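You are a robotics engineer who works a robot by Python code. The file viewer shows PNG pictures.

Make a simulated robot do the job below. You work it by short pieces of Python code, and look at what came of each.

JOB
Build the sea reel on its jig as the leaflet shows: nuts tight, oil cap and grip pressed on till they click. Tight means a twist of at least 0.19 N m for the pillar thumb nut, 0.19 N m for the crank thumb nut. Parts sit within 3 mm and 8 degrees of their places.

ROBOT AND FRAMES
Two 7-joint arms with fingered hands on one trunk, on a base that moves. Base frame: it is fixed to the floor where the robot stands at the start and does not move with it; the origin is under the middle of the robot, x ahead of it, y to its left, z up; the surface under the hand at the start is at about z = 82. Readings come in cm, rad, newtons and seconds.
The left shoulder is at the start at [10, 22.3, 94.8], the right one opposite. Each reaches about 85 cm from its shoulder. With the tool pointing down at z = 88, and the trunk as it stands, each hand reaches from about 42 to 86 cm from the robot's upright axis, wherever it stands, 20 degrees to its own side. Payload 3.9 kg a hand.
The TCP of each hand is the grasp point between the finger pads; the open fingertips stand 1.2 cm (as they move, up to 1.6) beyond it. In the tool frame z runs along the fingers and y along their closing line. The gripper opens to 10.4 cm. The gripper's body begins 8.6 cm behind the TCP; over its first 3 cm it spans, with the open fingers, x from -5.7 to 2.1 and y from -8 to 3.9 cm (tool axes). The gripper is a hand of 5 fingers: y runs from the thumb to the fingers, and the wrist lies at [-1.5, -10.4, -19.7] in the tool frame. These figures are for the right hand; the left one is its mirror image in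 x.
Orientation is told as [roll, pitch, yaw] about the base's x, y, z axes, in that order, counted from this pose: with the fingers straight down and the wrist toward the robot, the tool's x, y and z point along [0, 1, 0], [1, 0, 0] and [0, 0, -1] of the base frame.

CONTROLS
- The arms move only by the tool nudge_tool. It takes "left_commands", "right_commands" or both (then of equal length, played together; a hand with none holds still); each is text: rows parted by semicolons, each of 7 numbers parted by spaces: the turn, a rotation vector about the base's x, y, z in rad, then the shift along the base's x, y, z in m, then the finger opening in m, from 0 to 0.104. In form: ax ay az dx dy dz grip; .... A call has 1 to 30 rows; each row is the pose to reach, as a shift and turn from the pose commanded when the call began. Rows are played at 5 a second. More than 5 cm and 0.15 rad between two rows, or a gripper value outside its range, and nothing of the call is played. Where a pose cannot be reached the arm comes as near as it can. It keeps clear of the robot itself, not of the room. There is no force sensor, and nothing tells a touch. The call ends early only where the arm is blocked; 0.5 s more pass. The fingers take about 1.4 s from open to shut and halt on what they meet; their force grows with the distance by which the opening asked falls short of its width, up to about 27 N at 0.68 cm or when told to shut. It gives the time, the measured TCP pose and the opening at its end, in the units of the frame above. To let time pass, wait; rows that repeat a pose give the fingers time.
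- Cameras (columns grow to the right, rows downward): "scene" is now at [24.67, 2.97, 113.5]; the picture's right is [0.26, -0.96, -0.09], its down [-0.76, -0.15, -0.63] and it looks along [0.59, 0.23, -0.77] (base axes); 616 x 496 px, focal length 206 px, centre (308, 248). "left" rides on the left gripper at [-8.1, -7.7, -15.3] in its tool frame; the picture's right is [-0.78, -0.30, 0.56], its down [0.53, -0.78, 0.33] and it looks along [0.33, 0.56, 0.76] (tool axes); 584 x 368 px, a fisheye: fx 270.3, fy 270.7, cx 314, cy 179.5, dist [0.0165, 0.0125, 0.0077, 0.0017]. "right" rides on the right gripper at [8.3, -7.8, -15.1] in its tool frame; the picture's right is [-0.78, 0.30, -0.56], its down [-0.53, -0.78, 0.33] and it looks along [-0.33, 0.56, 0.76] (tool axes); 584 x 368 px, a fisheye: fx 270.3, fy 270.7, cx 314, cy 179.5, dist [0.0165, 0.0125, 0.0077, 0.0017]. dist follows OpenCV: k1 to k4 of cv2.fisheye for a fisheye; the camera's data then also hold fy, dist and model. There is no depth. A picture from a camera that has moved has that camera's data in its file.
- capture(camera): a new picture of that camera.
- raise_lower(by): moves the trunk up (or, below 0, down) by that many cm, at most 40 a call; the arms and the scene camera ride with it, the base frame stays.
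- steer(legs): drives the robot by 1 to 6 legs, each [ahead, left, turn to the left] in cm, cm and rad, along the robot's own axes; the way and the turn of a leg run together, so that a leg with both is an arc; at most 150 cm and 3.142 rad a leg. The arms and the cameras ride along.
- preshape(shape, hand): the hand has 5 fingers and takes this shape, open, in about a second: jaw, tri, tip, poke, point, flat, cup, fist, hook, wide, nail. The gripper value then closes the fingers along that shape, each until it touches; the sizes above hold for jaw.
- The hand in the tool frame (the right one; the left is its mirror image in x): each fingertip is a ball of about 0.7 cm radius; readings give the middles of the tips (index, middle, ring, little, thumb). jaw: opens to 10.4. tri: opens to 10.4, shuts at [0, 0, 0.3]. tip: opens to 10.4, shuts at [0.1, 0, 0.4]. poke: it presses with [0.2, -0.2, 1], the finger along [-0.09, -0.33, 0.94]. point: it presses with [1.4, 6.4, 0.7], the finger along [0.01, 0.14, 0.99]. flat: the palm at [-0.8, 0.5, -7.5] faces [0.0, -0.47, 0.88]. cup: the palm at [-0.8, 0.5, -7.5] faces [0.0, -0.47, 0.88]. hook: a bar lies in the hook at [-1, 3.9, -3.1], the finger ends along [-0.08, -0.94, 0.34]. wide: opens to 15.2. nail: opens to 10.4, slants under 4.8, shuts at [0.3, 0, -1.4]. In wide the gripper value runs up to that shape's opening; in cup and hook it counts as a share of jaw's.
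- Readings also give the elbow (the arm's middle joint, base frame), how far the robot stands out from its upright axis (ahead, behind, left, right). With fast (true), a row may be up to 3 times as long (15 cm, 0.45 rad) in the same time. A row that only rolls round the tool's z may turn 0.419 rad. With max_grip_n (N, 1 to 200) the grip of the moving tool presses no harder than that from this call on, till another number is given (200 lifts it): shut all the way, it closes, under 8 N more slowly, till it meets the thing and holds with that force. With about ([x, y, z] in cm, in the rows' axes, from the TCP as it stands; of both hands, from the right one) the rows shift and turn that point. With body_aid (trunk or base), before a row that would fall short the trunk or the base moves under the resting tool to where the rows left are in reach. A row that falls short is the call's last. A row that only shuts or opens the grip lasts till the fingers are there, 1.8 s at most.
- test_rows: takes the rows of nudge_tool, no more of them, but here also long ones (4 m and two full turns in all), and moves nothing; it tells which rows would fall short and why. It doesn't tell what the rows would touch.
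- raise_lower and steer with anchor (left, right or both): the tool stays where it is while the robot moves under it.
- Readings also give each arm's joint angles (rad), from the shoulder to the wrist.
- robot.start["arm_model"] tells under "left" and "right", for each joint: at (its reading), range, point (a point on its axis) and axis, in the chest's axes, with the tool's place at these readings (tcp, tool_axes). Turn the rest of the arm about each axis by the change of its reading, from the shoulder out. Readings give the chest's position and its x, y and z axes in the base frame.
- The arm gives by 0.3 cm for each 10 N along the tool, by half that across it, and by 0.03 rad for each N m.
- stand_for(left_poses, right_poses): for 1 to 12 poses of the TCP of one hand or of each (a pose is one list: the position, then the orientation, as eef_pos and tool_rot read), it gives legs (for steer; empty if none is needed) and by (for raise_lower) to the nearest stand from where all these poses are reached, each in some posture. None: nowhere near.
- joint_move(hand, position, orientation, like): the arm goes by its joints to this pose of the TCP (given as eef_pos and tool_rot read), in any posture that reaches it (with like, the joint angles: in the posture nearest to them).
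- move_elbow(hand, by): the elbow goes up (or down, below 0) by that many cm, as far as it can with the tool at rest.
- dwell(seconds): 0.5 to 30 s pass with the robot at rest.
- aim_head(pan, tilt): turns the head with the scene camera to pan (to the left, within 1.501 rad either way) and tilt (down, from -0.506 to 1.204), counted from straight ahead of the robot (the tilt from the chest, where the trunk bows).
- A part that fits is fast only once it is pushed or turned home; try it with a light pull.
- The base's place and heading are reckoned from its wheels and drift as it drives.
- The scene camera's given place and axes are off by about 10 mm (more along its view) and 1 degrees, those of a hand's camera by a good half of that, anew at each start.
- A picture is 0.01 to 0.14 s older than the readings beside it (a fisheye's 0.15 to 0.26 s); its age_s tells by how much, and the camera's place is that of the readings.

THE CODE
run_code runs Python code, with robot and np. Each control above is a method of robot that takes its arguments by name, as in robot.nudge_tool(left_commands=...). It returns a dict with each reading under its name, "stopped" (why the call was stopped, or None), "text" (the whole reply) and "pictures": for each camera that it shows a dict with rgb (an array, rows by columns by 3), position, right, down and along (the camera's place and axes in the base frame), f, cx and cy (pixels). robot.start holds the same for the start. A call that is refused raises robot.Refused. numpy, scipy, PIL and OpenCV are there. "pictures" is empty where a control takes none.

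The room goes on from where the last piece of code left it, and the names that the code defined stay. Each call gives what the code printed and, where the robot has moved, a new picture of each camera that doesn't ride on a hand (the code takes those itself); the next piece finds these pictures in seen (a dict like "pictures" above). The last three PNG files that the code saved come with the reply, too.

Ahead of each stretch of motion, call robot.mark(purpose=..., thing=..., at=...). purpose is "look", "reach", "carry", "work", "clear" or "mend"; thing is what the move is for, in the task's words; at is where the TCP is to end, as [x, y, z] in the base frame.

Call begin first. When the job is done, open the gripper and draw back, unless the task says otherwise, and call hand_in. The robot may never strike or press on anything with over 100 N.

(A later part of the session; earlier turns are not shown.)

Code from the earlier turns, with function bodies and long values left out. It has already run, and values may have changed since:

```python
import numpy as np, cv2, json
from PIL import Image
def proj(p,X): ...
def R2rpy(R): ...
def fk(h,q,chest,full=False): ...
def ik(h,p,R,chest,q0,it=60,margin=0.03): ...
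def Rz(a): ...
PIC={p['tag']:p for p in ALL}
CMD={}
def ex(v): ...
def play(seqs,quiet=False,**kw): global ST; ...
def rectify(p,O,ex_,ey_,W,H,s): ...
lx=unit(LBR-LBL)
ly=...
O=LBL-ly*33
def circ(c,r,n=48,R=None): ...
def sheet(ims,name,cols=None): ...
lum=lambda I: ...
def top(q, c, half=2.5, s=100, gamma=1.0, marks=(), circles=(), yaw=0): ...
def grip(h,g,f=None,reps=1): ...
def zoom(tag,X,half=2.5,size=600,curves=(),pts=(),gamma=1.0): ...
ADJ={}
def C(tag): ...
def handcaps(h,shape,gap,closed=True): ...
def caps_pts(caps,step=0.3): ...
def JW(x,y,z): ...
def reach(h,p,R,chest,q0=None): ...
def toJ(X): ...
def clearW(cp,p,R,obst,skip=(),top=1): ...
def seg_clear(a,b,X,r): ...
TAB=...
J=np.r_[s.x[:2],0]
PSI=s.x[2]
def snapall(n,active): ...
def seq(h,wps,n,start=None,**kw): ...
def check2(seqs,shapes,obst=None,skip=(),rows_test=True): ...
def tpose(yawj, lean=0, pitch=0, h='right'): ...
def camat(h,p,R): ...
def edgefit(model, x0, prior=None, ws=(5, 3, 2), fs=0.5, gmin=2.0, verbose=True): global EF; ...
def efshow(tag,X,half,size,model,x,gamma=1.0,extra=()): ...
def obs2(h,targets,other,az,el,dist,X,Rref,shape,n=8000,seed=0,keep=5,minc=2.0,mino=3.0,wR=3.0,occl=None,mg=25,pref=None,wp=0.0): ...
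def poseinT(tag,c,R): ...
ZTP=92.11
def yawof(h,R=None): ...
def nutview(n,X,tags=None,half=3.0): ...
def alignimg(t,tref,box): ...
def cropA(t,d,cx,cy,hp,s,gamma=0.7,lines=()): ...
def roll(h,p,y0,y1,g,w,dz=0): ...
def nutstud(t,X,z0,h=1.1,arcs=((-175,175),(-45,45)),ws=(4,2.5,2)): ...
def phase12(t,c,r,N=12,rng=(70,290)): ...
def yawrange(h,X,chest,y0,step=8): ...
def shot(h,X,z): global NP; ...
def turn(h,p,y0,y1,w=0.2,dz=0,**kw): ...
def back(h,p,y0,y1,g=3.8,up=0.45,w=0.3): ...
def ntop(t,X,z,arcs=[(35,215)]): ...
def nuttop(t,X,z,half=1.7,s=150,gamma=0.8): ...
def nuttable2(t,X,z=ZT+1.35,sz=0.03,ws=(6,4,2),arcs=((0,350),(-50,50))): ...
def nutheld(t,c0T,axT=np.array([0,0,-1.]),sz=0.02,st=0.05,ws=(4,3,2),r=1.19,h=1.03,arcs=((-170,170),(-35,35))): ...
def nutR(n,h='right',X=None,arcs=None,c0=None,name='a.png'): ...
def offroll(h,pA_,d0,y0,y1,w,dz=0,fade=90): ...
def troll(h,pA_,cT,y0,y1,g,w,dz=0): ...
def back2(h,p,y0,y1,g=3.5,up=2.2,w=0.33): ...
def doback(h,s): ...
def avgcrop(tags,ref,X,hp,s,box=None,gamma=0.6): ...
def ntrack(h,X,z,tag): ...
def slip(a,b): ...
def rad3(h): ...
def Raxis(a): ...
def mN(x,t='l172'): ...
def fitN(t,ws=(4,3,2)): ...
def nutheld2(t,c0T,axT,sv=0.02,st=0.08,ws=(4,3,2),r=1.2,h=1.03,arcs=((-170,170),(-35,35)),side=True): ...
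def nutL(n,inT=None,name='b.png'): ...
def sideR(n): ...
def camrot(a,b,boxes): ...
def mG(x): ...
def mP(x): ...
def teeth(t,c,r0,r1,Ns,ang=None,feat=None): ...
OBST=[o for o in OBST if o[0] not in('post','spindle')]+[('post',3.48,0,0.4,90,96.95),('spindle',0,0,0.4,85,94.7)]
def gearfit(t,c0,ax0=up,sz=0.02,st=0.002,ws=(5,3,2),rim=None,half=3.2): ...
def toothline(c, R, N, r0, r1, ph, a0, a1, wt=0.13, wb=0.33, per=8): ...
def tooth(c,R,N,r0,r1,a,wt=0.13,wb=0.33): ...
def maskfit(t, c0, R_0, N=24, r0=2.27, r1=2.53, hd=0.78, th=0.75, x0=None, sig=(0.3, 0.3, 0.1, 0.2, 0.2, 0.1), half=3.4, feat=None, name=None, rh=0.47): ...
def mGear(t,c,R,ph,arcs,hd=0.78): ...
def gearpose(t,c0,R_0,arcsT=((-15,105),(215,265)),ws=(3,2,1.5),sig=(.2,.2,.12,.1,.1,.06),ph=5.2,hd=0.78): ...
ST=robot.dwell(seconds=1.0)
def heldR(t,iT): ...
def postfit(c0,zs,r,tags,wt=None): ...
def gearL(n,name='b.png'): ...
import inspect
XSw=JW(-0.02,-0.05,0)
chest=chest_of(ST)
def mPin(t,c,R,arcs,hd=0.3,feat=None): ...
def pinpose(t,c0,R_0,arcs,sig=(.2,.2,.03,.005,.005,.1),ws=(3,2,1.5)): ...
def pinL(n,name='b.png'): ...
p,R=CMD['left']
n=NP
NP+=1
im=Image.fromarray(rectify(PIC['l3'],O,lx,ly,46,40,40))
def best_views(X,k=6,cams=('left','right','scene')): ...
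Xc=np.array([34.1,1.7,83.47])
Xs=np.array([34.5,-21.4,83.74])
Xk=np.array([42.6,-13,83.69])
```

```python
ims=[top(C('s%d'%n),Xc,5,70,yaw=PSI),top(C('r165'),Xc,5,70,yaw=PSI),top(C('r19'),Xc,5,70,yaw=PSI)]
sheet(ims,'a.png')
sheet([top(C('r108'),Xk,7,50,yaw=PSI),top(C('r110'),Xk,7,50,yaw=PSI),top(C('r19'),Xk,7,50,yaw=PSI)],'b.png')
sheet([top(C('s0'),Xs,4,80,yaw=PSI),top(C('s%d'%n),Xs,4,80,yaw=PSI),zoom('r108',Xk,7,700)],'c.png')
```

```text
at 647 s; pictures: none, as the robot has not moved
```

View /workdir/runs/start0/a.png

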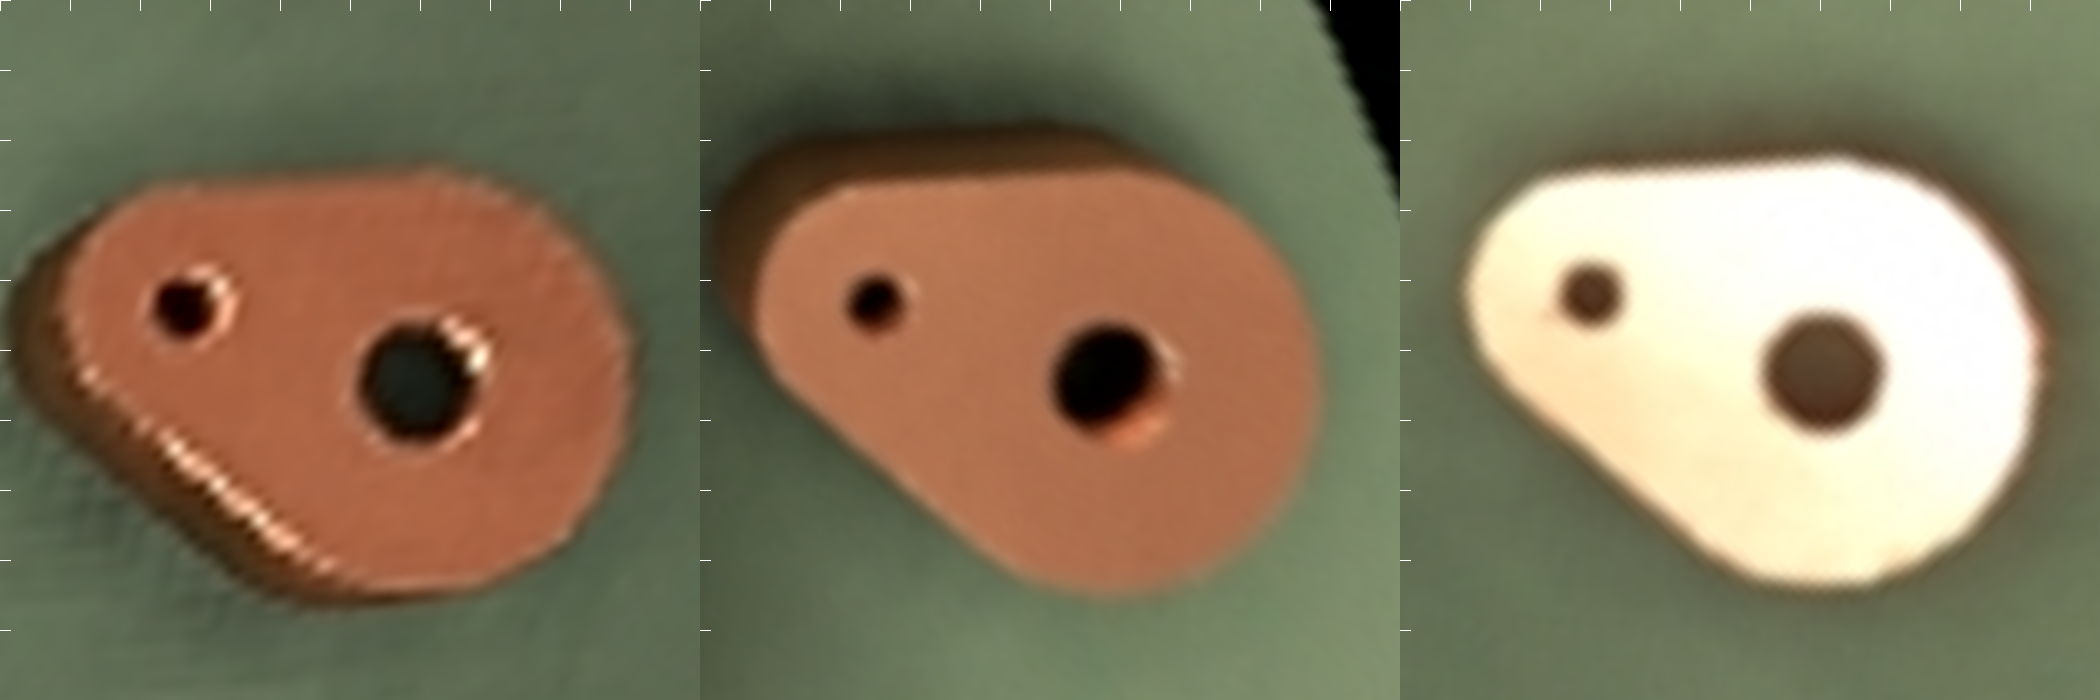

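View /workdir/runs/start0/b.png

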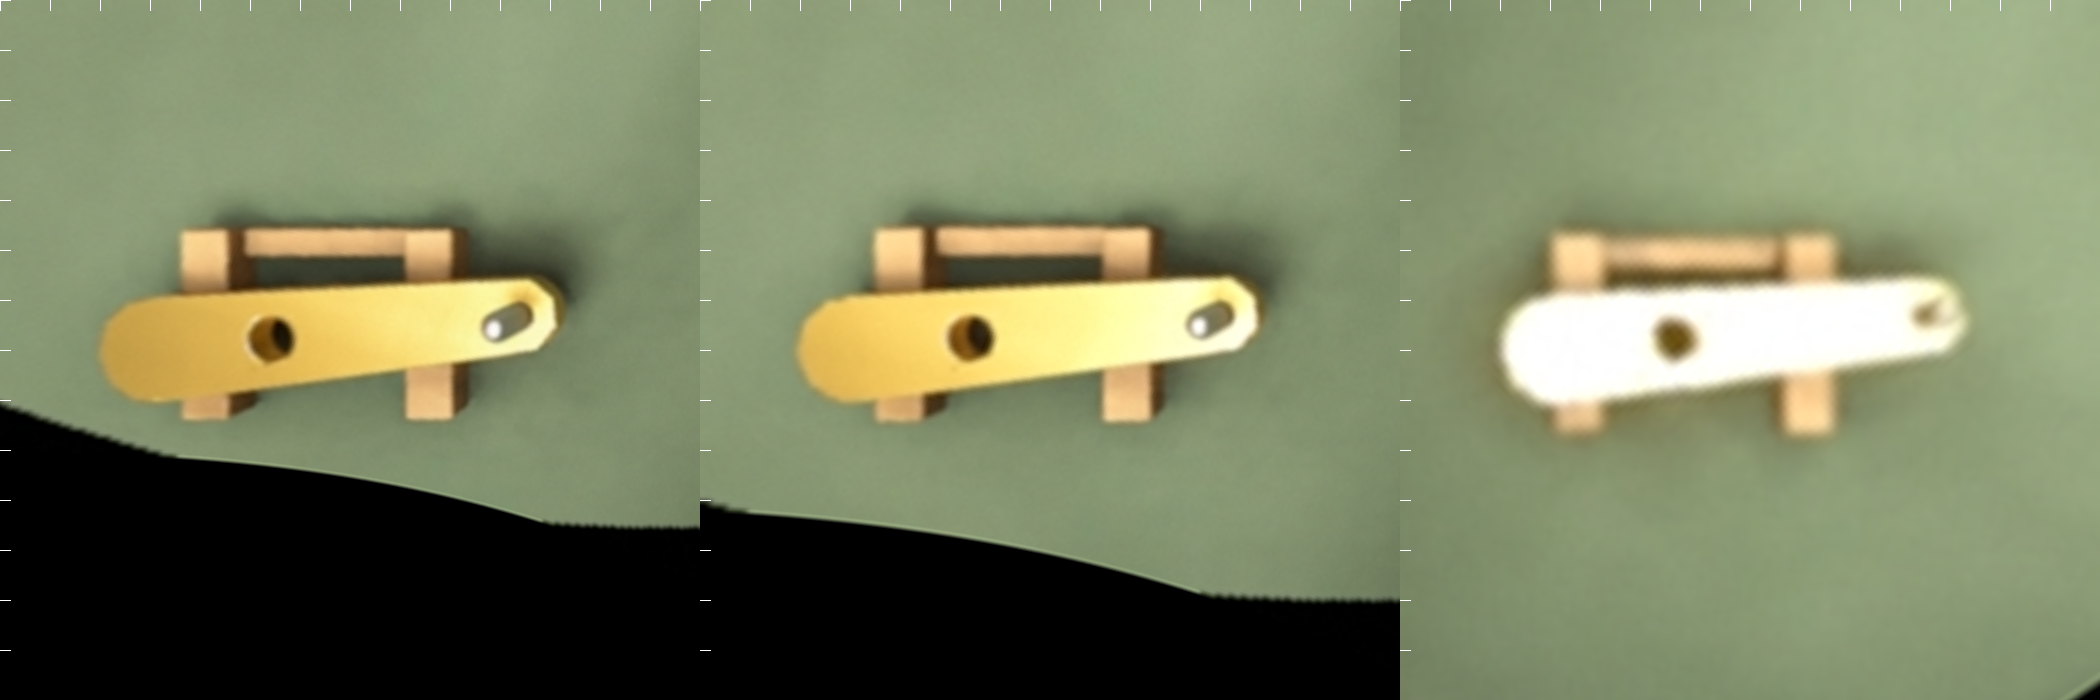

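View /workdir/runs/start0/c.png

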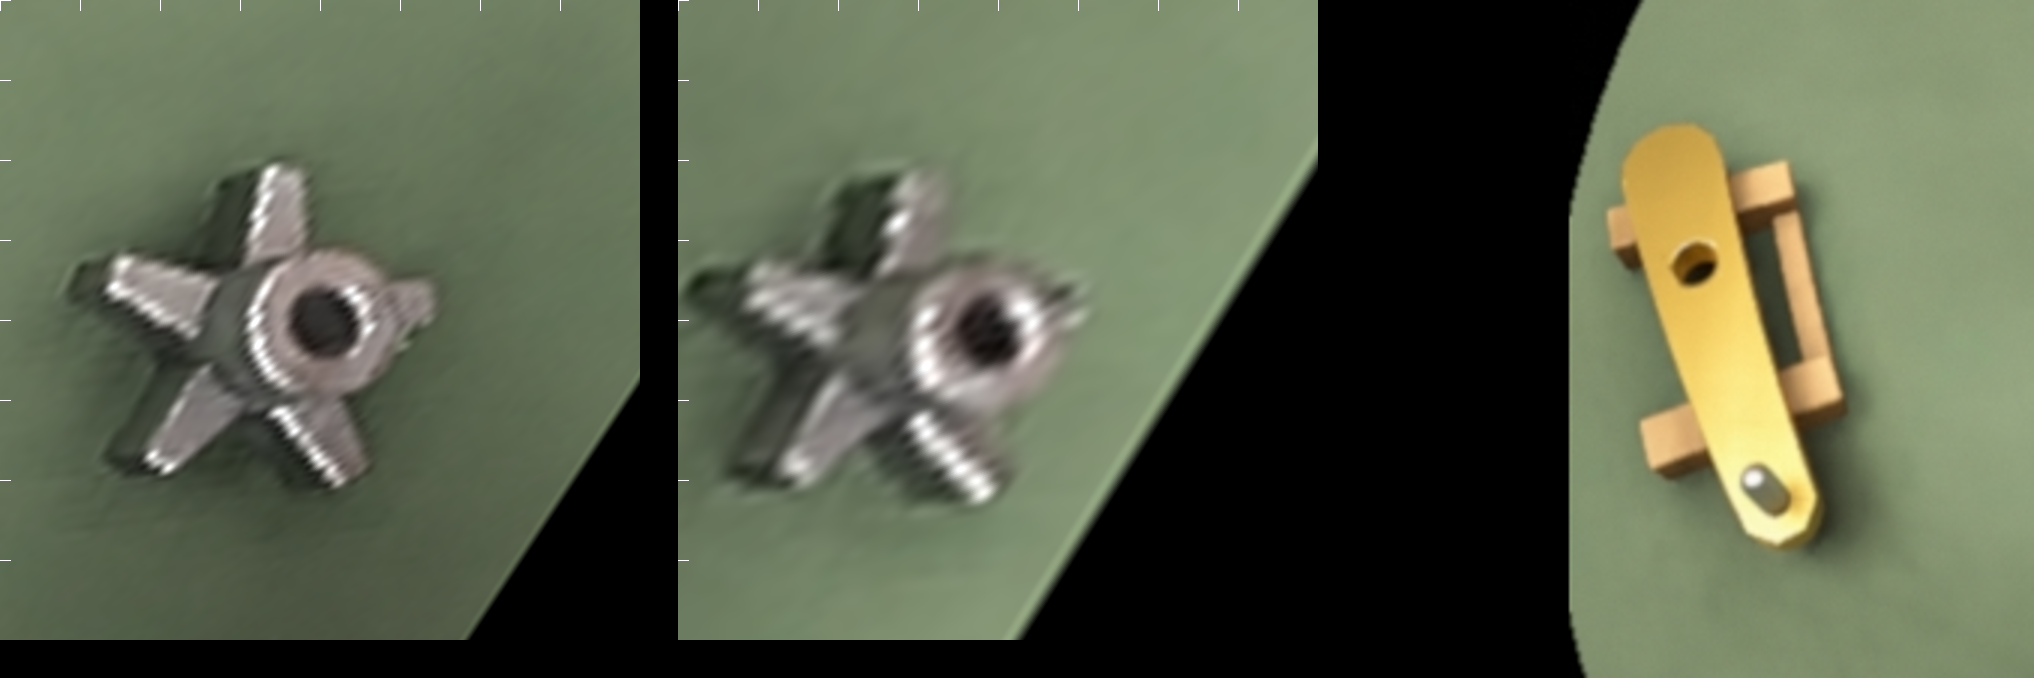

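```python
src=inspect.getsource(handcaps).replace("0.6 if shape in('jaw','tri') else 0.03","{'jaw':0.6,'tri':0.92}.get(shape,0.03)").replace("[[-1.1,g+0.7,0.4]","[[-1.1 if shape=='jaw' else -0.92,g+0.7,0.4]")
exec(src)
pcN=np.array([0,-0.1,0.38]); XPw=JW(3.45,0.04,0)
res=[]
for yaw in (75,80,85,90,95,100,-80,-90,-100):
  for dx in (0,0.3,0.6):
    for hz in (0.85,1.05):
      R=tpose(yaw,0); p=XPw+Rz(PSI)@[dx,0,0]+[0,0,ZTP+hz]-R@pcN; o=[]
      for g in (5.9,6.6):
        o.append(clearW(caps_pts(handcaps('right','tri',g,False),0.3),p,R,OBST,skip=('top',),top=2))
      if dx!=0.6 or hz==0.85: print(yaw,dx,hz,o)
```

```text
75 0 0.85 [[(-0.24, 'nR', 'ttip'), (0.16, 'nL', 'itip')], [(-0.51, 'nR', 'ttip'), (0.05, 'nL', 'itip')]]
75 0 1.05 [[(-0.15, 'nR', 'ttip'), (0.18, 'nL', 'itip')], [(-0.47, 'nR', 'ttip'), (0.07, 'nL', 'itip')]]
75 0.3 0.85 [[(-0.14, 'nR', 'ttip'), (0.16, 'gear', 'ttip')], [(-0.43, 'nR', 'ttip'), (0.31, 'nL', 'itip')]]
75 0.3 1.05 [[(-0.06, 'nR', 'ttip'), (0.22, 'gear', 'ttip')], [(-0.37, 'nR', 'ttip'), (0.33, 'nL', 'itip')]]
75 0.6 0.85 [[(-0.01, 'nR', 'ttip'), (0.12, 'gear', 'ttip')], [(-0.29, 'nR', 'ttip'), (0.46, 'gear', 'ttip')]]
80 0 0.85 [[(-0.19, 'nR', 'ttip'), (-0.09, 'nL', 'itip')], [(-0.46, 'nR', 'ttip'), (-0.27, 'nL', 'itip')]]
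80 0 1.05 [[(-0.11, 'nR', 'ttip'), (-0.06, 'nL', 'itip')], [(-0.42, 'nR', 'ttip'), (-0.23, 'nL', 'itip')]]
80 0.3 0.85 [[(-0.05, 'nR', 'ttip'), (0.12, 'nL', 'itip')], [(-0.32, 'nR', 'ttip'), (-0.02, 'nL', 'itip')]]
80 0.3 1.05 [[(0.02, 'nR', 'ttip'), (0.15, 'nL', 'itip')], [(-0.27, 'nR', 'ttip'), (0.01, 'nL', 'itip')]]
80 0.6 0.85 [[(0.12, 'nR', 'ttip'), (0.16, 'gear', 'ttip')], [(-0.13, 'nR', 'ttip'), (0.24, 'nL', 'itip')]]
85 0 0.85 [[(-0.28, 'nL', 'itip'), (-0.07, 'nR', 'ttip')], [(-0.52, 'nL', 'itip'), (-0.32, 'nR', 'ttip')]]
85 0 1.05 [[(-0.23, 'nL', 'itip'), (0.0, 'nR', 'ttip')], [(-0.47, 'nL', 'itip'), (-0.27, 'nR', 'ttip')]]
85 0.3 0.85 [[(-0.1, 'nL', 'itip'), (0.11, 'nR', 'ttip')], [(-0.3, 'nL', 'itip'), (-0.12, 'nR', 'ttip')]]
85 0.3 1.05 [[(-0.06, 'nL', 'itip'), (0.17, 'nR', 'ttip')], [(-0.26, 'nL', 'itip'), (-0.08, 'nR', 'ttip')]]
85 0.6 0.85 [[(0.11, 'nL', 'itip'), (0.21, 'gear', 'ttip')], [(-0.07, 'nL', 'itip'), (0.1, 'nR', 'ttip')]]
90 0 0.85 [[(-0.38, 'nL', 'itip'), (0.12, 'nR', 'ttip')], [(-0.67, 'nL', 'itip'), (-0.09, 'nR', 'ttip')]]
90 0 1.05 [[(-0.32, 'nL', 'itip'), (0.18, 'nR', 'ttip')], [(-0.61, 'nL', 'itip'), (-0.05, 'nR', 'ttip')]]
90 0.3 0.85 [[(-0.25, 'nL', 'itip'), (0.23, 'gear', 'ttip')], [(-0.52, 'nL', 'itip'), (0.14, 'nR', 'ttip')]]
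90 0.3 1.05 [[(-0.2, 'nL', 'itip'), (0.28, 'gear', 'ttip')], [(-0.46, 'nL', 'itip'), (0.18, 'nR', 'ttip')]]
90 0.6 0.85 [[(-0.08, 'nL', 'itip'), (0.26, 'gear', 'ttip')], [(-0.32, 'nL', 'itip'), (0.38, 'nR', 'ttip')]]
95 0 0.85 [[(-0.38, 'nL', 'itip'), (0.21, 'gear', 'ttip')], [(-0.69, 'nL', 'itip'), (0.2, 'nR', 'ttip')]]
95 0 1.05 [[(-0.32, 'nL', 'itip'), (0.27, 'gear', 'ttip')], [(-0.63, 'nL', 'itip'), (0.23, 'nR', 'ttip')]]
95 0.3 0.85 [[(-0.31, 'nL', 'itip'), (0.25, 'gear', 'ttip')], [(-0.62, 'nL', 'itip'), (0.44, 'nR', 'ttip')]]
95 0.3 1.05 [[(-0.26, 'nL', 'itip'), (0.3, 'gear', 'ttip')], [(-0.55, 'nL', 'itip'), (0.47, 'nR', 'ttip')]]
95 0.6 0.85 [[(-0.19, 'nL', 'itip'), (0.31, 'gear', 'ttip')], [(-0.48, 'nL', 'itip'), (0.65, 'gear', 'ttip')]]
100 0 0.85 [[(-0.27, 'nL', 'itip'), (0.21, 'gear', 'ttip')], [(-0.59, 'nL', 'itip'), (0.52, 'nR', 'ttip')]]
100 0 1.05 [[(-0.23, 'nL', 'itip'), (0.27, 'gear', 'ttip')], [(-0.52, 'nL', 'itip'), (0.54, 'nR', 'ttip')]]
100 0.3 0.85 [[(-0.26, 'nL', 'itip'), (0.27, 'gear', 'ttip')], [(-0.58, 'nL', 'itip'), (0.62, 'gear', 'ttip')]]
100 0.3 1.05 [[(-0.22, 'nL', 'itip'), (0.32, 'gear', 'ttip')], [(-0.51, 'nL', 'itip'), (0.66, 'gear', 'ttip')]]
100 0.6 0.85 [[(-0.2, 'nL', 'itip'), (0.36, 'gear', 'ttip')], [(-0.52, 'nL', 'itip'), (0.7, 'gear', 'ttip')]]
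-80 0 0.85 [[(-0.29, 'nL', 'ttip'), (-0.05, 'nR', 'mtip')], [(-0.54, 'nL', 'ttip'), (-0.23, 'nR', 'mtip')]]
-80 0 1.05 [[(-0.21, 'nL', 'ttip'), (-0.01, 'nR', 'mtip')], [(-0.52, 'nL', 'ttip'), (-0.2, 'nR', 'mtip')]]
-80 0.3 0.85 [[(-0.14, 'nL', 'ttip'), (0.16, 'nR', 'mtip')], [(-0.39, 'nL', 'ttip'), (0.0, 'nR', 'mtip')]]
-80 0.3 1.05 [[(-0.06, 'nL', 'ttip'), (0.19, 'nR', 'mtip')], [(-0.35, 'nL', 'ttip'), (0.03, 'nR', 'mtip')]]
-80 0.6 0.85 [[(0.05, 'nL', 'ttip'), (0.24, 'gear', 'ttip')], [(-0.2, 'nL', 'ttip'), (0.25, 'nR', 'mtip')]]
-90 0 0.85 [[(-0.31, 'nR', 'mtip'), (0.05, 'nL', 'ttip')], [(-0.61, 'nR', 'mtip'), (-0.15, 'nL', 'ttip')]]
-90 0 1.05 [[(-0.25, 'nR', 'mtip'), (0.12, 'nL', 'ttip')], [(-0.54, 'nR', 'mtip'), (-0.11, 'nL', 'ttip')]]
-90 0.3 0.85 [[(-0.19, 'nR', 'mtip'), (0.27, 'nL', 'ttip')], [(-0.46, 'nR', 'mtip'), (0.09, 'nL', 'ttip')]]
-90 0.3 1.05 [[(-0.14, 'nR', 'mtip'), (0.32, 'nL', 'ttip')], [(-0.4, 'nR', 'mtip'), (0.12, 'nL', 'ttip')]]
-90 0.6 0.85 [[(-0.03, 'nR', 'mtip'), (0.34, 'gear', 'ttip')], [(-0.28, 'nR', 'mtip'), (0.34, 'nL', 'ttip')]]
-100 0 0.85 [[(-0.18, 'nR', 'mtip'), (0.29, 'gear', 'ttip')], [(-0.49, 'nR', 'mtip'), (0.48, 'nL', 'ttip')]]
-100 0 1.05 [[(-0.14, 'nR', 'mtip'), (0.34, 'gear', 'ttip')], [(-0.42, 'nR', 'mtip'), (0.5, 'nL', 'ttip')]]
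-100 0.3 0.85 [[(-0.18, 'nR', 'mtip'), (0.35, 'gear', 'ttip')], [(-0.5, 'nR', 'mtip'), (0.7, 'gear', 'ttip')]]
-100 0.3 1.05 [[(-0.13, 'nR', 'mtip'), (0.4, 'gear', 'ttip')], [(-0.42, 'nR', 'mtip'), (0.73, 'gear', 'ttip')]]
-100 0.6 0.85 [[(-0.12, 'nR', 'mtip'), (0.36, 'gear', 'mtip')], [(-0.44, 'nR', 'mtip'), (0.71, 'gear', 'mtip')]]
at 647 s; pictures: none, as the robot has not moved
```

```python
CV=dict(rb=3.08,rs=1.75,d=3.5,hb=0.9,hs=0.47,H=1.42)
def cover_outline(cv=CV,n=160):
    al=np.arccos((cv['rb']-cv['rs'])/cv['d']); P=[]
    a=np.linspace(al,2*np.pi-al,60); P.append(np.c_[cv['rb']*np.cos(a),cv['rb']*np.sin(a)])
    a=np.linspace(-al,al,24); Q=np.c_[cv['d']+cv['rs']*np.cos(a),cv['rs']*np.sin(a)]
    P=np.vstack([P[0],np.linspace(P[0][-1],Q[0],18)[1:-1],Q,np.linspace(Q[-1],P[0][0],18)[1:-1]])
    return np.c_[P,np.zeros(len(P))]
red=lambda I:I[...,0].astype(float)-I[...,1]
def mCover(t,c,R,cv=CV,mask=None,holes=True):
    X=c+cover_outline(cv)@R.T; o=C(t)['position']; L=cover_outline(cv); tg=np.gradient(L,axis=0); N=np.c_[tg[:,1],-tg[:,0],0*tg[:,0]]@R.T
    N/=np.linalg.norm(N,axis=1)[:,None]; f=((o-X)*N).sum(1)/np.linalg.norm(o-X,axis=1)
    return X,f
def coverfit(t,c0,R_0,sig=(.4,.4,.02,.003,.003,.1),ws=(5,3,2),dims=False,occ=None,half=5.5):
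    X0,f=mCover(t,c0,R_0); q=C(t); vis=np.ones(len(X0),bool); visb=vis.copy()
    if occ is not None:
        vis=np.array([seg_clear(x+0.05*(q['position']-x)/np.linalg.norm(q['position']-x),q['position'],*occ)>0.15 for x in X0])
    def runs(ok):
        i=np.where(ok)[0]; return [r for r in np.split(i,np.where(np.diff(i)>1)[0]+1) if len(r)>=4]
    rt=runs(vis)
    def m(x):
        cv=dict(CV)
        if dims: cv.update(rb=CV['rb']+x[6],rs=CV['rs']+x[7],d=CV['d']+x[8])
        c=c0+x[:3]; R=ex(x[3:6])@R_0; X=c+cover_outline(cv)@R.T
        return [(t,X[r],None,0) for r in rt]+[(t,circ(c,cv['hb'],24,R),lum,1),(t,circ(c+cv['d']*R[:,0],cv['hs'],16,R),lum,1)]
    sg=np.array(list(sig)+[.1,.1,.1]*dims)
    x=edgefit(m,np.zeros(len(sg)),prior=lambda x:x/sg,ws=ws,gmin=1)
    c=c0+x[:3]; R=ex(x[3:6])@R_0
    iT=poseinT(t,c,R) if 'tool' in PIC[t] and PIC[t]['cam']!='scene' else None
    print(t,'big',c,'dir',np.round(np.degrees(np.arctan2(R[1,0],R[0,0])-PSI),1),'axis',np.round(Rz(-PSI)@R[:,2],3),'' if iT is None else iT[0])
    return c,R,iT,efshow(t,c+R[:,0]*0.9,half,700,m,x,extra=[(c-CV['H']*R[:,2]+cover_outline()@R.T,'yellow')])
cC=Xc+Rz(PSI)@[-0.5,-1.0,0]; RC=Rz(PSI+np.radians(71.6)); ims=[]
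for t in ('r165','r19','s%d'%n):
    c,R,_,im=coverfit(t,cC,RC,dims=True,ws=(3,2,1.5)); ims.append(im)
sheet(ims,'a.png')
for yaw in (48,56,62):
  for off in (0.4,0.6,0.8):
    R=tpose(yaw,0); u=Rz(PSI+np.radians(yaw))
    p=XPw+u@[-0.2,off,0]+[0,0,ZTP+0.95]-R@pcN
    print(yaw,off,[clearW(caps_pts(handcaps('right','tri',g,False),0.3),p,R,OBST,skip=('top','gear','pinion'),top=2) for g in (6.1,7.0)])
```

```text
fit [-0.    0.15 -0.    0.    0.   -0.   -0.06  0.01 -0.03] mad 0.13 n [116, 18, 17]
r165 big [33.77  0.78 83.47] dir 71.3 axis [ 0. -0.  1.] [28.22  3.63  9.86]
fit [ 0.19 -0.02 -0.   -0.   -0.    0.   -0.06 -0.01 -0.01] mad 0.14 n [116, 25, 17]
r19 big [33.96  0.61 83.47] dir 71.7 axis [-0.  0.  1.] [14.96 -9.42 24.69]
fit [ 0.01  0.05 -0.   -0.   -0.    0.01 -0.07 -0.01 -0.02] mad 0.26 n [116, 25, 17]
s216 big [33.78  0.68 83.47] dir 72.4 axis [-0.  0.  1.] 
48 0.4 [[(0.9, 'foot', 'mtip'), (0.9, 'post', 'rmid')], [(0.9, 'post', 'rmid'), (0.95, 'nR', 'ttip')]]
48 0.6 [[(0.7, 'post', 'rmid'), (0.9, 'foot', 'mtip')], [(0.7, 'post', 'rmid'), (1.05, 'foot', 'mtip')]]
48 0.8 [[(0.51, 'post', 'rmid'), (0.91, 'foot', 'mtip')], [(0.51, 'post', 'rmid'), (1.06, 'foot', 'mtip')]]
56 0.4 [[(0.5, 'nR', 'ttip'), (0.9, 'post', 'rmid')], [(0.34, 'nR', 'ttip'), (0.9, 'post', 'rmid')]]
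56 0.6 [[(0.68, 'nR', 'ttip'), (0.7, 'post', 'rmid')], [(0.52, 'nR', 'ttip'), (0.7, 'post', 'rmid')]]
56 0.8 [[(0.51, 'post', 'rmid'), (0.57, 'nL', 'itip')], [(0.51, 'post', 'rmid'), (0.62, 'nL', 'itip')]]
62 0.4 [[(0.13, 'nR', 'ttip'), (0.59, 'nL', 'itip')], [(-0.1, 'nR', 'ttip'), (0.57, 'nL', 'itip')]]
62 0.6 [[(0.29, 'nR', 'ttip'), (0.39, 'nL', 'itip')], [(0.07, 'nR', 'ttip'), (0.37, 'nL', 'itip')]]
62 0.8 [[(0.19, 'nL', 'itip'), (0.44, 'nR', 'ttip')], [(0.17, 'nL', 'itip'), (0.25, 'nR', 'ttip')]]
at 647 s; pictures: none, as the robot has not moved
```

View /workdir/runs/start0/a.png

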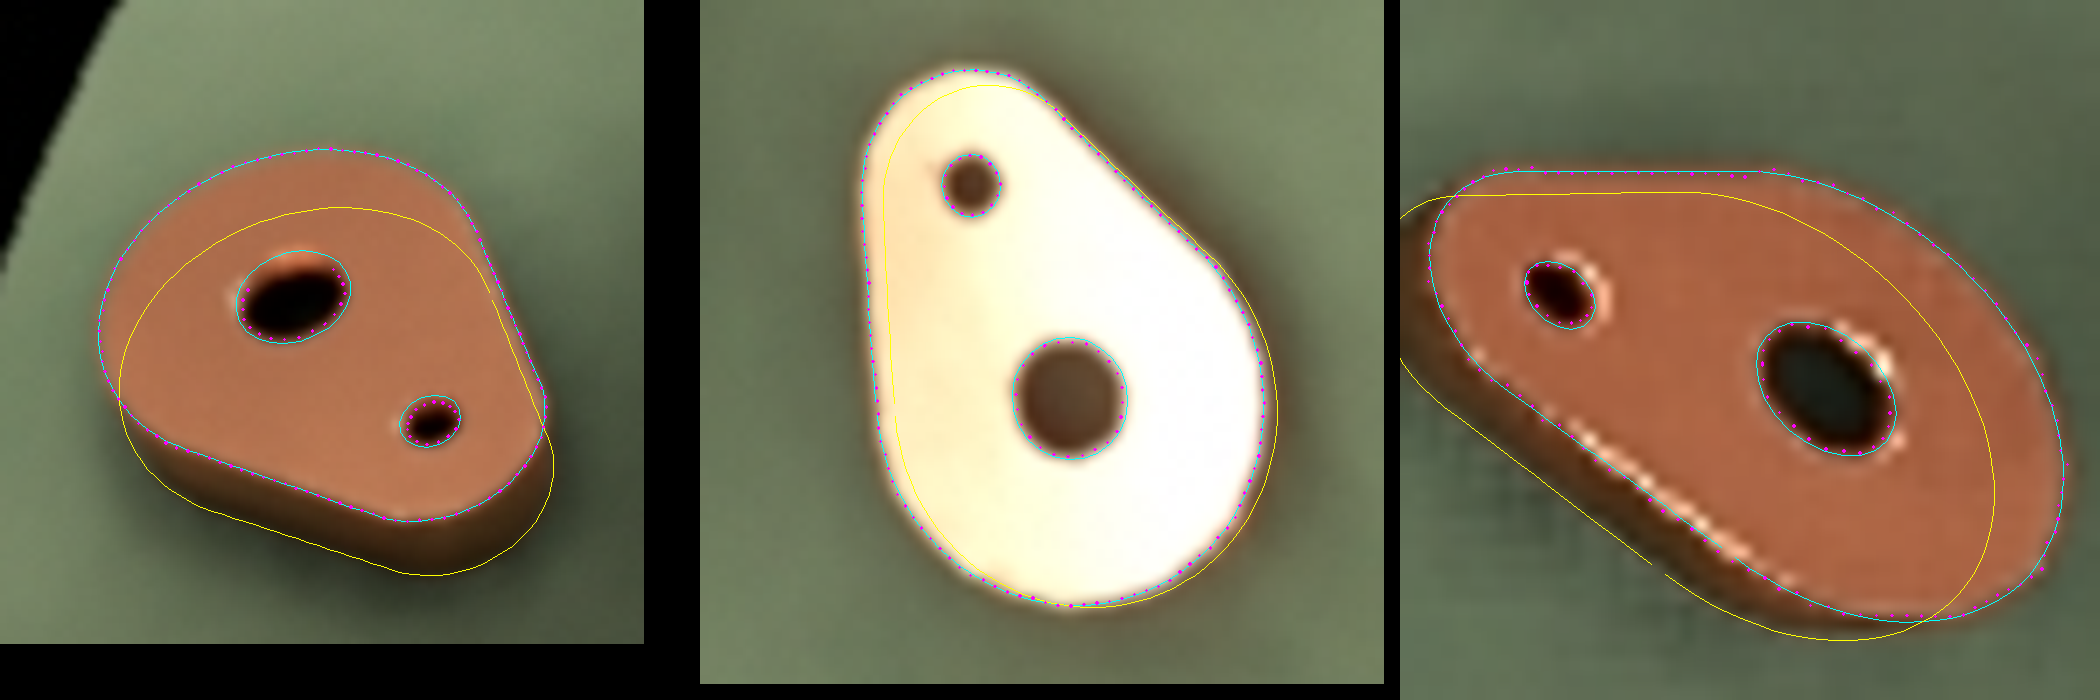

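```python
CV.update(rb=3.02,d=3.48,hb=0.87,hs=0.46)
cC=np.array([33.8,0.7,83.47]); dirC=71.7
def covergrip(c,dirj,hz=0.92):
    yaw=dirj-126; R=tpose(yaw,0); u=Rz(PSI+np.radians(yaw))
    return c+u@[-0.24,0.55,0]+[0,0,hz-CV['H']]-R@pcN,R
pCp,RCp=covergrip(cC,dirC); pCs,RCs=covergrip(XPw+[0,0,ZTP+1.42],180)
print(pCp,pCs, reach('right',pCp,RCp,chest),reach('right',pCs,RCs,chest))
cpR=caps_pts(handcaps('right','tri',7.0,False),0.8)
oth=(np.vstack([pCs+[0,0,dz]+cpR[0]@RCs.T for dz in (0,5.5)]),np.r_[cpR[1],cpR[1]])
tg=np.array([XPw+[0,0,99],XPw+[0,0,92],XSw+[0,0,92],XSw+[0,0,98],JW(-3,0,92),JW(6.5,0,92)])
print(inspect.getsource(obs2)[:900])
o=obs2('left',tg,oth,(95,135),(15,30),(19,24),JW(1.7,0,95),tpose(-60,0,h='left'),('nail',2.3,False),n=12000,keep=6,mino=4.0,mg=35)
```

```text
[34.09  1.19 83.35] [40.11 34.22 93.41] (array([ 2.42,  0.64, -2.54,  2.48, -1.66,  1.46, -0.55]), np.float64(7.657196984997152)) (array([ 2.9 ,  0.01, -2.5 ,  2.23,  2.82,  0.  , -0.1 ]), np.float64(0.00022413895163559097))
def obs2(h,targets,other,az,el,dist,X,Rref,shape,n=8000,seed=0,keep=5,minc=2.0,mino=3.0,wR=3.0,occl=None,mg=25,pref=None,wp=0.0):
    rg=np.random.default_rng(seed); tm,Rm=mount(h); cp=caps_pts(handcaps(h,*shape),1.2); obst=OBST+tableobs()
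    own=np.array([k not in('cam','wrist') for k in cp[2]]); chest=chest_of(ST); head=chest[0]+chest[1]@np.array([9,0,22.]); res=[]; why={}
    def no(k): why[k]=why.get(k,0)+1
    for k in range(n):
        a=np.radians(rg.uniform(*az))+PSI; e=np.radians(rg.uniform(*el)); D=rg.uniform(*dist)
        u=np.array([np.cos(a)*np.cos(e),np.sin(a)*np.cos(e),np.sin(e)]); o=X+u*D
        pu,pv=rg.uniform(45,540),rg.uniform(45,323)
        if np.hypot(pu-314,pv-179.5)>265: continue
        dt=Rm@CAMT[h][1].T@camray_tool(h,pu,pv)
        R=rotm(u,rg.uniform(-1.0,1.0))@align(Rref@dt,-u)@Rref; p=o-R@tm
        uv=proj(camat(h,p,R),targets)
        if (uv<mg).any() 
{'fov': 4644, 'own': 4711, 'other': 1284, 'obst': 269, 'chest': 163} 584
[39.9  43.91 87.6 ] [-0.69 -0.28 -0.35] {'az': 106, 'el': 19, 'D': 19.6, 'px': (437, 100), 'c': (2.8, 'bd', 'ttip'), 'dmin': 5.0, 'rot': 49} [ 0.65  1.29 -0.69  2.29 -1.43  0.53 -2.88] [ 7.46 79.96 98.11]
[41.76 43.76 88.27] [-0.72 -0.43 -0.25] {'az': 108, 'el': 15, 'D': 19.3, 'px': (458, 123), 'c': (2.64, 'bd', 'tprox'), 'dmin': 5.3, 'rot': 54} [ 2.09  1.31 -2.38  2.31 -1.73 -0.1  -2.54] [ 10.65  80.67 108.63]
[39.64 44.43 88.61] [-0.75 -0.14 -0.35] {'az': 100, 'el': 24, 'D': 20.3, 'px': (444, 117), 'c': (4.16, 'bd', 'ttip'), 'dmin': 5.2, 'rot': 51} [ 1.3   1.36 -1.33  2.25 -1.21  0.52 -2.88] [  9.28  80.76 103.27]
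at 647 s; pictures: none, as the robot has not moved
```

```python
q0=ST['right_joint angles']
q=q0
for yaw in range(60,200,15):
    q,e=ik('right',np.array([34.1,1.0,83.35]),tpose(yaw,0),chest,q0 if yaw==60 else q,it=120); print('cover',yaw,round(e,2),q,fk('right',q,chest,True)[2][3])
q=q0
for yaw in range(90,256,15):
    q,e=ik('right',XPw+[0,0,98.5],tpose(yaw,0),chest,q,it=120); q2,e2=ik('right',XPw+[0,0,93.4],tpose(yaw,0),chest,q,it=120); print('post',yaw,round(e,2),round(e2,2),q,q2)
for yaw in (224,228,232,236):
  for off in (0.6,0.8,1.0):
    R=tpose(yaw,0); u=Rz(PSI+np.radians(yaw))
    p=XPw+u@[0.22,-off,0]+[0,0,ZTP+0.95]-R@pcN
    print(yaw,off,[clearW(caps_pts(handcaps('right','tri',g,False),0.3),p,R,OBST,skip=('top','gear','pinion','foot'),top=2) for g in (6.1,7.0)])
```

```text
cover 60 0.89 [ 2.61  2.15 -2.35  2.48  1.68 -1.39 -0.55] [  8.8  -25.31  92.59]
cover 75 0.0 [ 2.65  2.06 -2.4   2.45  1.78 -1.42 -0.75] [ 10.92 -26.24  94.11]
cover 90 0.01 [ 2.7   1.94 -2.51  2.37  1.9  -1.44 -0.98] [ 13.91 -27.27  96.65]
cover 105 0.0 [ 2.63  1.74 -2.54  2.31  2.03 -1.39 -1.24] [ 17.34 -28.24 101.97]
cover 120 0.01 [ 2.54  1.55 -2.53  2.27  2.14 -1.37 -1.49] [ 21.1  -27.9  106.59]
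cover 135 0.01 [ 2.49  1.39 -2.54  2.24  2.2  -1.39 -1.71] [ 24.7  -26.61 110.12]
cover 150 0.01 [ 2.44  1.25 -2.52  2.22  2.23 -1.42 -1.91] [ 27.9  -24.8  112.72]
cover 165 0.0 [ 2.39  1.14 -2.49  2.23  2.21 -1.46 -2.08] [ 30.57 -22.85 114.46]
cover 180 0.0 [ 2.36  1.05 -2.46  2.25  2.17 -1.51 -2.23] [ 32.75 -20.92 115.67]
cover 195 0.0 [ 2.33  0.97 -2.43  2.29  2.11 -1.55 -2.37] [ 34.49 -19.09 116.58]
post 90 0.0 0.0 [ 2.4   0.47 -1.97  1.97  2.36 -0.7  -0.4 ] [ 2.34  0.44 -2.05  2.02  2.27 -0.57 -0.39]
post 105 0.0 0.0 [ 2.25  0.46 -1.84  1.86  2.42 -0.9  -0.69] [ 2.19  0.46 -1.91  1.91  2.35 -0.79 -0.7 ]
post 120 0.0 0.0 [ 2.16  0.42 -1.75  1.75  2.48 -1.09 -0.95] [ 2.09  0.42 -1.81  1.8   2.41 -1.   -0.97]
post 135 0.01 0.0 [ 2.09  0.35 -1.69  1.64  2.51 -1.28 -1.18] [ 2.02  0.35 -1.75  1.69  2.44 -1.19 -1.21]
post 150 0.0 0.0 [ 2.05  0.27 -1.65  1.54  2.52 -1.46 -1.39] [ 1.98  0.28 -1.71  1.58  2.46 -1.38 -1.42]
post 165 0.0 0.0 [ 2.03  0.19 -1.62  1.45  2.52 -1.64 -1.59] [ 1.95  0.19 -1.68  1.49  2.45 -1.56 -1.62]
post 180 0.0 0.0 [ 2.01  0.11 -1.6   1.37  2.49 -1.8  -1.78] [ 1.94  0.12 -1.66  1.42  2.42 -1.72 -1.81]
post 195 0.0 0.0 [ 2.    0.03 -1.59  1.33  2.44 -1.94 -1.97] [ 1.93  0.04 -1.64  1.38  2.36 -1.86 -2.  ]
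post 210 0.0 0.0 [ 2.1  -0.03 -1.71  1.31  2.46 -1.98 -2.27] [ 2.03 -0.03 -1.76  1.36  2.4  -1.89 -2.28]
post 225 0.0 0.0 [ 2.24 -0.11 -1.87  1.33  2.5  -1.96 -2.59] [ 2.17 -0.11 -1.92  1.38  2.44 -1.86 -2.59]
post 240 0.0 0.0 [ 2.29 -0.14 -1.88  1.37  2.41 -1.98 -2.82] [ 2.21 -0.15 -1.93  1.42  2.36 -1.88 -2.8 ]
post 255 0.58 0.0 [ 2.29 -0.13 -1.82  1.47  2.27 -1.98 -2.97] [ 2.21 -0.15 -1.88  1.49  2.22 -1.91 -2.97]
224 0.6 [[(0.66, 'spindle', 'mtip'), (0.74, 'nR', 'itip')], [(0.67, 'nR', 'itip'), (1.06, 'spindle', 'mtip')]]
224 0.8 [[(0.57, 'spindle', 'mtip'), (0.94, 'nR', 'itip')], [(0.87, 'nR', 'itip'), (0.99, 'spindle', 'mtip')]]
224 1.0 [[(0.5, 'spindle', 'mtip'), (1.13, 'nR', 'itip')], [(0.94, 'spindle', 'mtip'), (1.07, 'nR', 'itip')]]
228 0.6 [[(0.47, 'nR', 'itip'), (0.89, 'spindle', 'mtip')], [(0.36, 'nR', 'itip'), (1.29, 'spindle', 'mtip')]]
228 0.8 [[(0.66, 'nR', 'itip'), (0.79, 'spindle', 'mtip')], [(0.55, 'nR', 'itip'), (1.21, 'spindle', 'mtip')]]
228 1.0 [[(0.72, 'spindle', 'mtip'), (0.85, 'nR', 'itip')], [(0.75, 'nR', 'itip'), (1.15, 'spindle', 'mtip')]]
232 0.6 [[(0.21, 'nR', 'itip'), (1.13, 'spindle', 'mtip')], [(0.05, 'nR', 'itip'), (1.33, 'pilR', 'itip')]]
232 0.8 [[(0.39, 'nR', 'itip'), (1.03, 'spindle', 'mtip')], [(0.24, 'nR', 'itip'), (1.44, 'spindle', 'mtip')]]
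232 1.0 [[(0.57, 'nR', 'itip'), (0.94, 'spindle', 'mtip')], [(0.43, 'nR', 'itip'), (1.37, 'spindle', 'mtip')]]
236 0.6 [[(-0.02, 'nR', 'itip'), (1.32, 'pilR', 'itip')], [(-0.23, 'nR', 'itip'), (1.16, 'pilR', 'itip')]]
236 0.8 [[(0.14, 'nR', 'itip'), (1.27, 'spindle', 'mtip')], [(-0.06, 'nR', 'itip'), (1.27, 'pilR', 'itip')]]
236 1.0 [[(0.31, 'nR', 'itip'), (1.15, 'nL', 'ttip')], [(0.13, 'nR', 'itip'), (1.17, 'nL', 'ttip')]]
at 647 s; pictures: none, as the robot has not moved
```

```python
def covergrip(c,dirj,hz=0.92,dy=3):
    R=tpose(dirj+dy,0); u=Rz(PSI+np.radians(dirj))
    return c+u@[0.98,0,0]+[0,0,hz-CV['H']]-R@np.array([0,-0.03,0.38]),R
pCp,RCp=covergrip(cC,dirC); pCs,RCs=covergrip(XPw+[0,0,ZTP+1.42],180)
print([clearW(caps_pts(handcaps('right','tri',g,False),0.3),pCs,RCs,OBST,skip=('top','gear','pinion'),top=3) for g in (8.0,9.0)])
M=Rz(PSI)@np.diag([1,-1,1.])@Rz(-PSI)
pR_,RR_=CMD['right']
pLo=J+M@(pR_-J)+[0,0,2.5]+Rz(PSI)@[-0.5,1.0,0]; RLo=M@RR_@np.diag([-1,1,1.])
ql=np.array(ST['right_joint angles'])*[1,1,1,1,1,1,-1]
q,e=ik('left',pLo,RLo,chest,[2.0,1.0,-2.0,2.2,2.0,-0.3,0.5],it=150); print(pLo,R2rpy(RLo),q,e,fk('left',q,chest,True)[2][3])
cam=camat('left',pLo,RLo); print(toJ(cam['position']),proj(cam,tg))
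pl,Rl=CMD['left']
sL=seq('left',[(pl+Rz(PSI)@[-0.3,1,3.0],None,2.3),(pl+Rz(PSI)@[0.5,9,5.5],tpose(-200,8,h='left'),2.3),(pLo+Rz(PSI)@[-2,3,7],tpose(-110,0,h='left'),2.3),(pLo,RLo,2.3)],None,v=3.5,w=0.14,blend=2.5)
sR=seq('right',[(pR_+[-2,-6,2.5],None,5),(pCp+[2,5,5.5],RCp,9.2),(pCp+[0,0,2.6],RCp,9.2)],len(sL)-8,v=3.5,blend=3)
check2({'left':sL,'right':sR},{'left':('nail',2.3,False),'right':('tri',9.2,False)},skip=('cover',))
q=ST['left_joint angles']
for r_ in sL[::3]+[sL[-1]]:
    q,e=ik('left',r_[0],r_[1],chest,q,it=100); print(round(e,2),q)
q=ST['right_joint angles']
for r_ in sR[::4]+[sR[-1],(pCp,RCp)]:
    q,e=ik('right',r_[0],r_[1],chest,q,it=100); print(round(e,2),q)
```

```text
[[(1.15, 'foot', 'ttip'), (1.19, 'foot', 'ttip'), (1.29, 'spindle', 'mtip')], [(1.06, 'nF', 'mtip'), (1.45, 'foot', 'ttip'), (1.49, 'foot', 'ttip')]]
[41.8  48.27 90.87] [-0.24 -0.43 -0.85] [ 1.71  1.39 -1.68  2.15  2.32 -0.58 -0.7 ] 0.004025397317452343 [  8.94  80.75 106.49]
[[ -3.33  22.26 102.48]] [[365.35  36.66]
 [394.52 107.77]
 [430.99  99.54]
 [409.43  34.83]
 [463.86  93.29]
 [364.92 114.35]]
30 rows {'left': (1.58, 'spindle', 'ttip', 0), 'right': (2.78, 'table', 'mtip', 21), 'both': (10.8, 0)}
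every row is in reach
0.0 [ 2.33  0.05 -1.75  1.99  2.06 -1.92 -2.97]
0.0 [ 2.35  0.12 -1.8   1.9   2.25 -1.94 -2.74]
0.0 [ 2.37  0.21 -1.89  1.83  2.42 -1.91 -2.51]
0.0 [ 2.4   0.32 -1.98  1.78  2.56 -1.86 -2.29]
0.01 [ 2.42  0.45 -2.08  1.76  2.65 -1.75 -2.08]
0.01 [ 2.45  0.6  -2.18  1.76  2.71 -1.6  -1.87]
0.01 [ 2.52  0.75 -2.28  1.81  2.73 -1.42 -1.65]
0.0 [ 2.62  0.9  -2.4   1.89  2.7  -1.2  -1.4 ]
0.0 [ 2.58  1.05 -2.48  1.97  2.74 -0.93 -1.25]
0.0 [ 2.52  1.21 -2.54  2.09  2.75 -0.6  -1.12]
0.0 [ 2.46  1.28 -2.53  2.15  2.74 -0.45 -1.06]
0.01 [ 2.03  1.17 -2.12  2.2   2.31 -0.28 -0.64]
0.01 [ 2.09  1.37 -2.11  2.25  2.33 -0.45 -0.69]
0.0 [ 2.24  1.48 -2.16  2.32  2.15 -0.67 -0.58]
0.0 [ 2.32  1.57 -2.14  2.4   2.01 -0.9  -0.52]
0.0 [ 2.36  1.68 -2.1   2.48  1.93 -1.12 -0.54]
0.0 [ 2.33  1.89 -2.1   2.48  1.91 -1.25 -0.7 ]
0.01 [ 2.33  1.91 -2.1   2.47  1.91 -1.26 -0.72]
0.0 [ 2.29  1.92 -2.18  2.47  1.84 -1.19 -0.77]
at 647 s; pictures: scene
```

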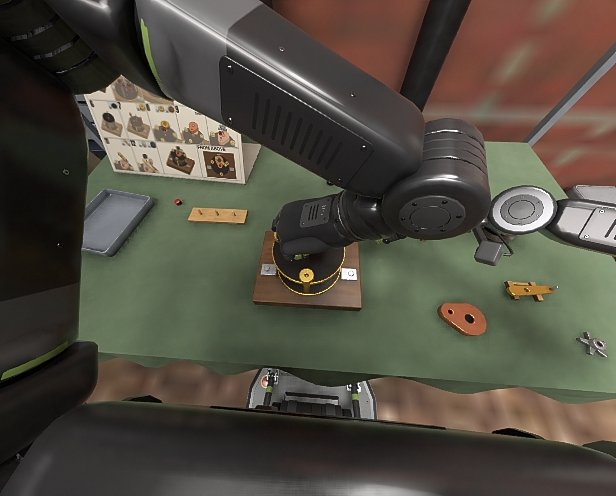

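```python
pLo=pLo+Rz(PSI)@[0,-1.0,0]
sL=seq('left',[(pl+Rz(PSI)@[-0.5,1,3.0],tpose(-262,10,h='left'),2.3),(pl+Rz(PSI)@[0.0,9,5.5],tpose(-200,8,h='left'),2.3),(pLo+Rz(PSI)@[-2,3,7],tpose(-110,0,h='left'),2.3),(pLo,RLo,2.3)],None,v=3.5,w=0.145,blend=2.5)
sR=seq('right',[(pR_+[-2,-6,2.5],None,5),(pCp+[2,5,5.5],RCp,9.2),(pCp+[0,0,2.6],RCp,9.2)],len(sL)-6,v=3.5,blend=3)
check2({'left':sL,'right':sR},{'left':('nail',2.3,False),'right':('tri',9.2,False)},skip=('cover',))
robot.mark(purpose='reach',thing='cover',at=list(map(float,pCp)))
play({'left':sL,'right':sR})
snapall(NP,'right'); n=NP; NP+=1
t='r%d'%n
def occl(t,shape):
    h=PIC[t]['cam']; cp=caps_pts(handcaps(h,shape,PIC[t]['st'][h+'_finger_gap']),0.4); pm,Rm=PIC[t]['tool']; k=np.array([x not in('cam','wrist') for x in cp[2]])
    return (pm+ADJ.get(t,0)+cp[0][k]@Rm.T,cp[1][k])
c,Rc,iT,im=coverfit(t,cC,Rz(PSI+np.radians(dirC)),occ=occl(t,'tri'))
print(ST['right_fingertips'],ST['right_joint angles'])
sheet([im,Image.fromarray(PIC['l%d'%n]['rgb']).resize((1168,736))],'a.png')
```

```text
28 rows {'left': (1.36, 'spindle', 'ttip', 0), 'right': (2.78, 'table', 'mtip', 21), 'both': (10.5, 0)}
every row is in reach
left t=654.1 pos [42.   47.25 90.79] err [ 0.04 -0.03 -0.08] rerr [ 0.22 -0.37 -0.16] gap 2.3
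right t=654.1 pos [34.11  1.7  85.86] err [ 0.15  0.   -0.09] rerr [-0.2  -0.27 -0.02] gap 9.29
fit [ 0.24 -0.12 -0.02 -0.    0.   -0.  ] mad 0.25 n [33, 61, 25, 16]
r217 big [34.04  0.58 83.45] dir 71.6 axis [0. 0. 1.] [-0.15 -1.09  2.37]
[[0.9, 5.34, 0.46], [-0.94, 5.26, 0.38], [-2.53, -0.68, -5.49], [-3.68, -0.78, -6.21], [0.03, -5.4, 0.35]] [2.244, 1.902, -2.046, 2.464, 1.915, -1.23, -0.756]
at 654 s; pictures: scene
```

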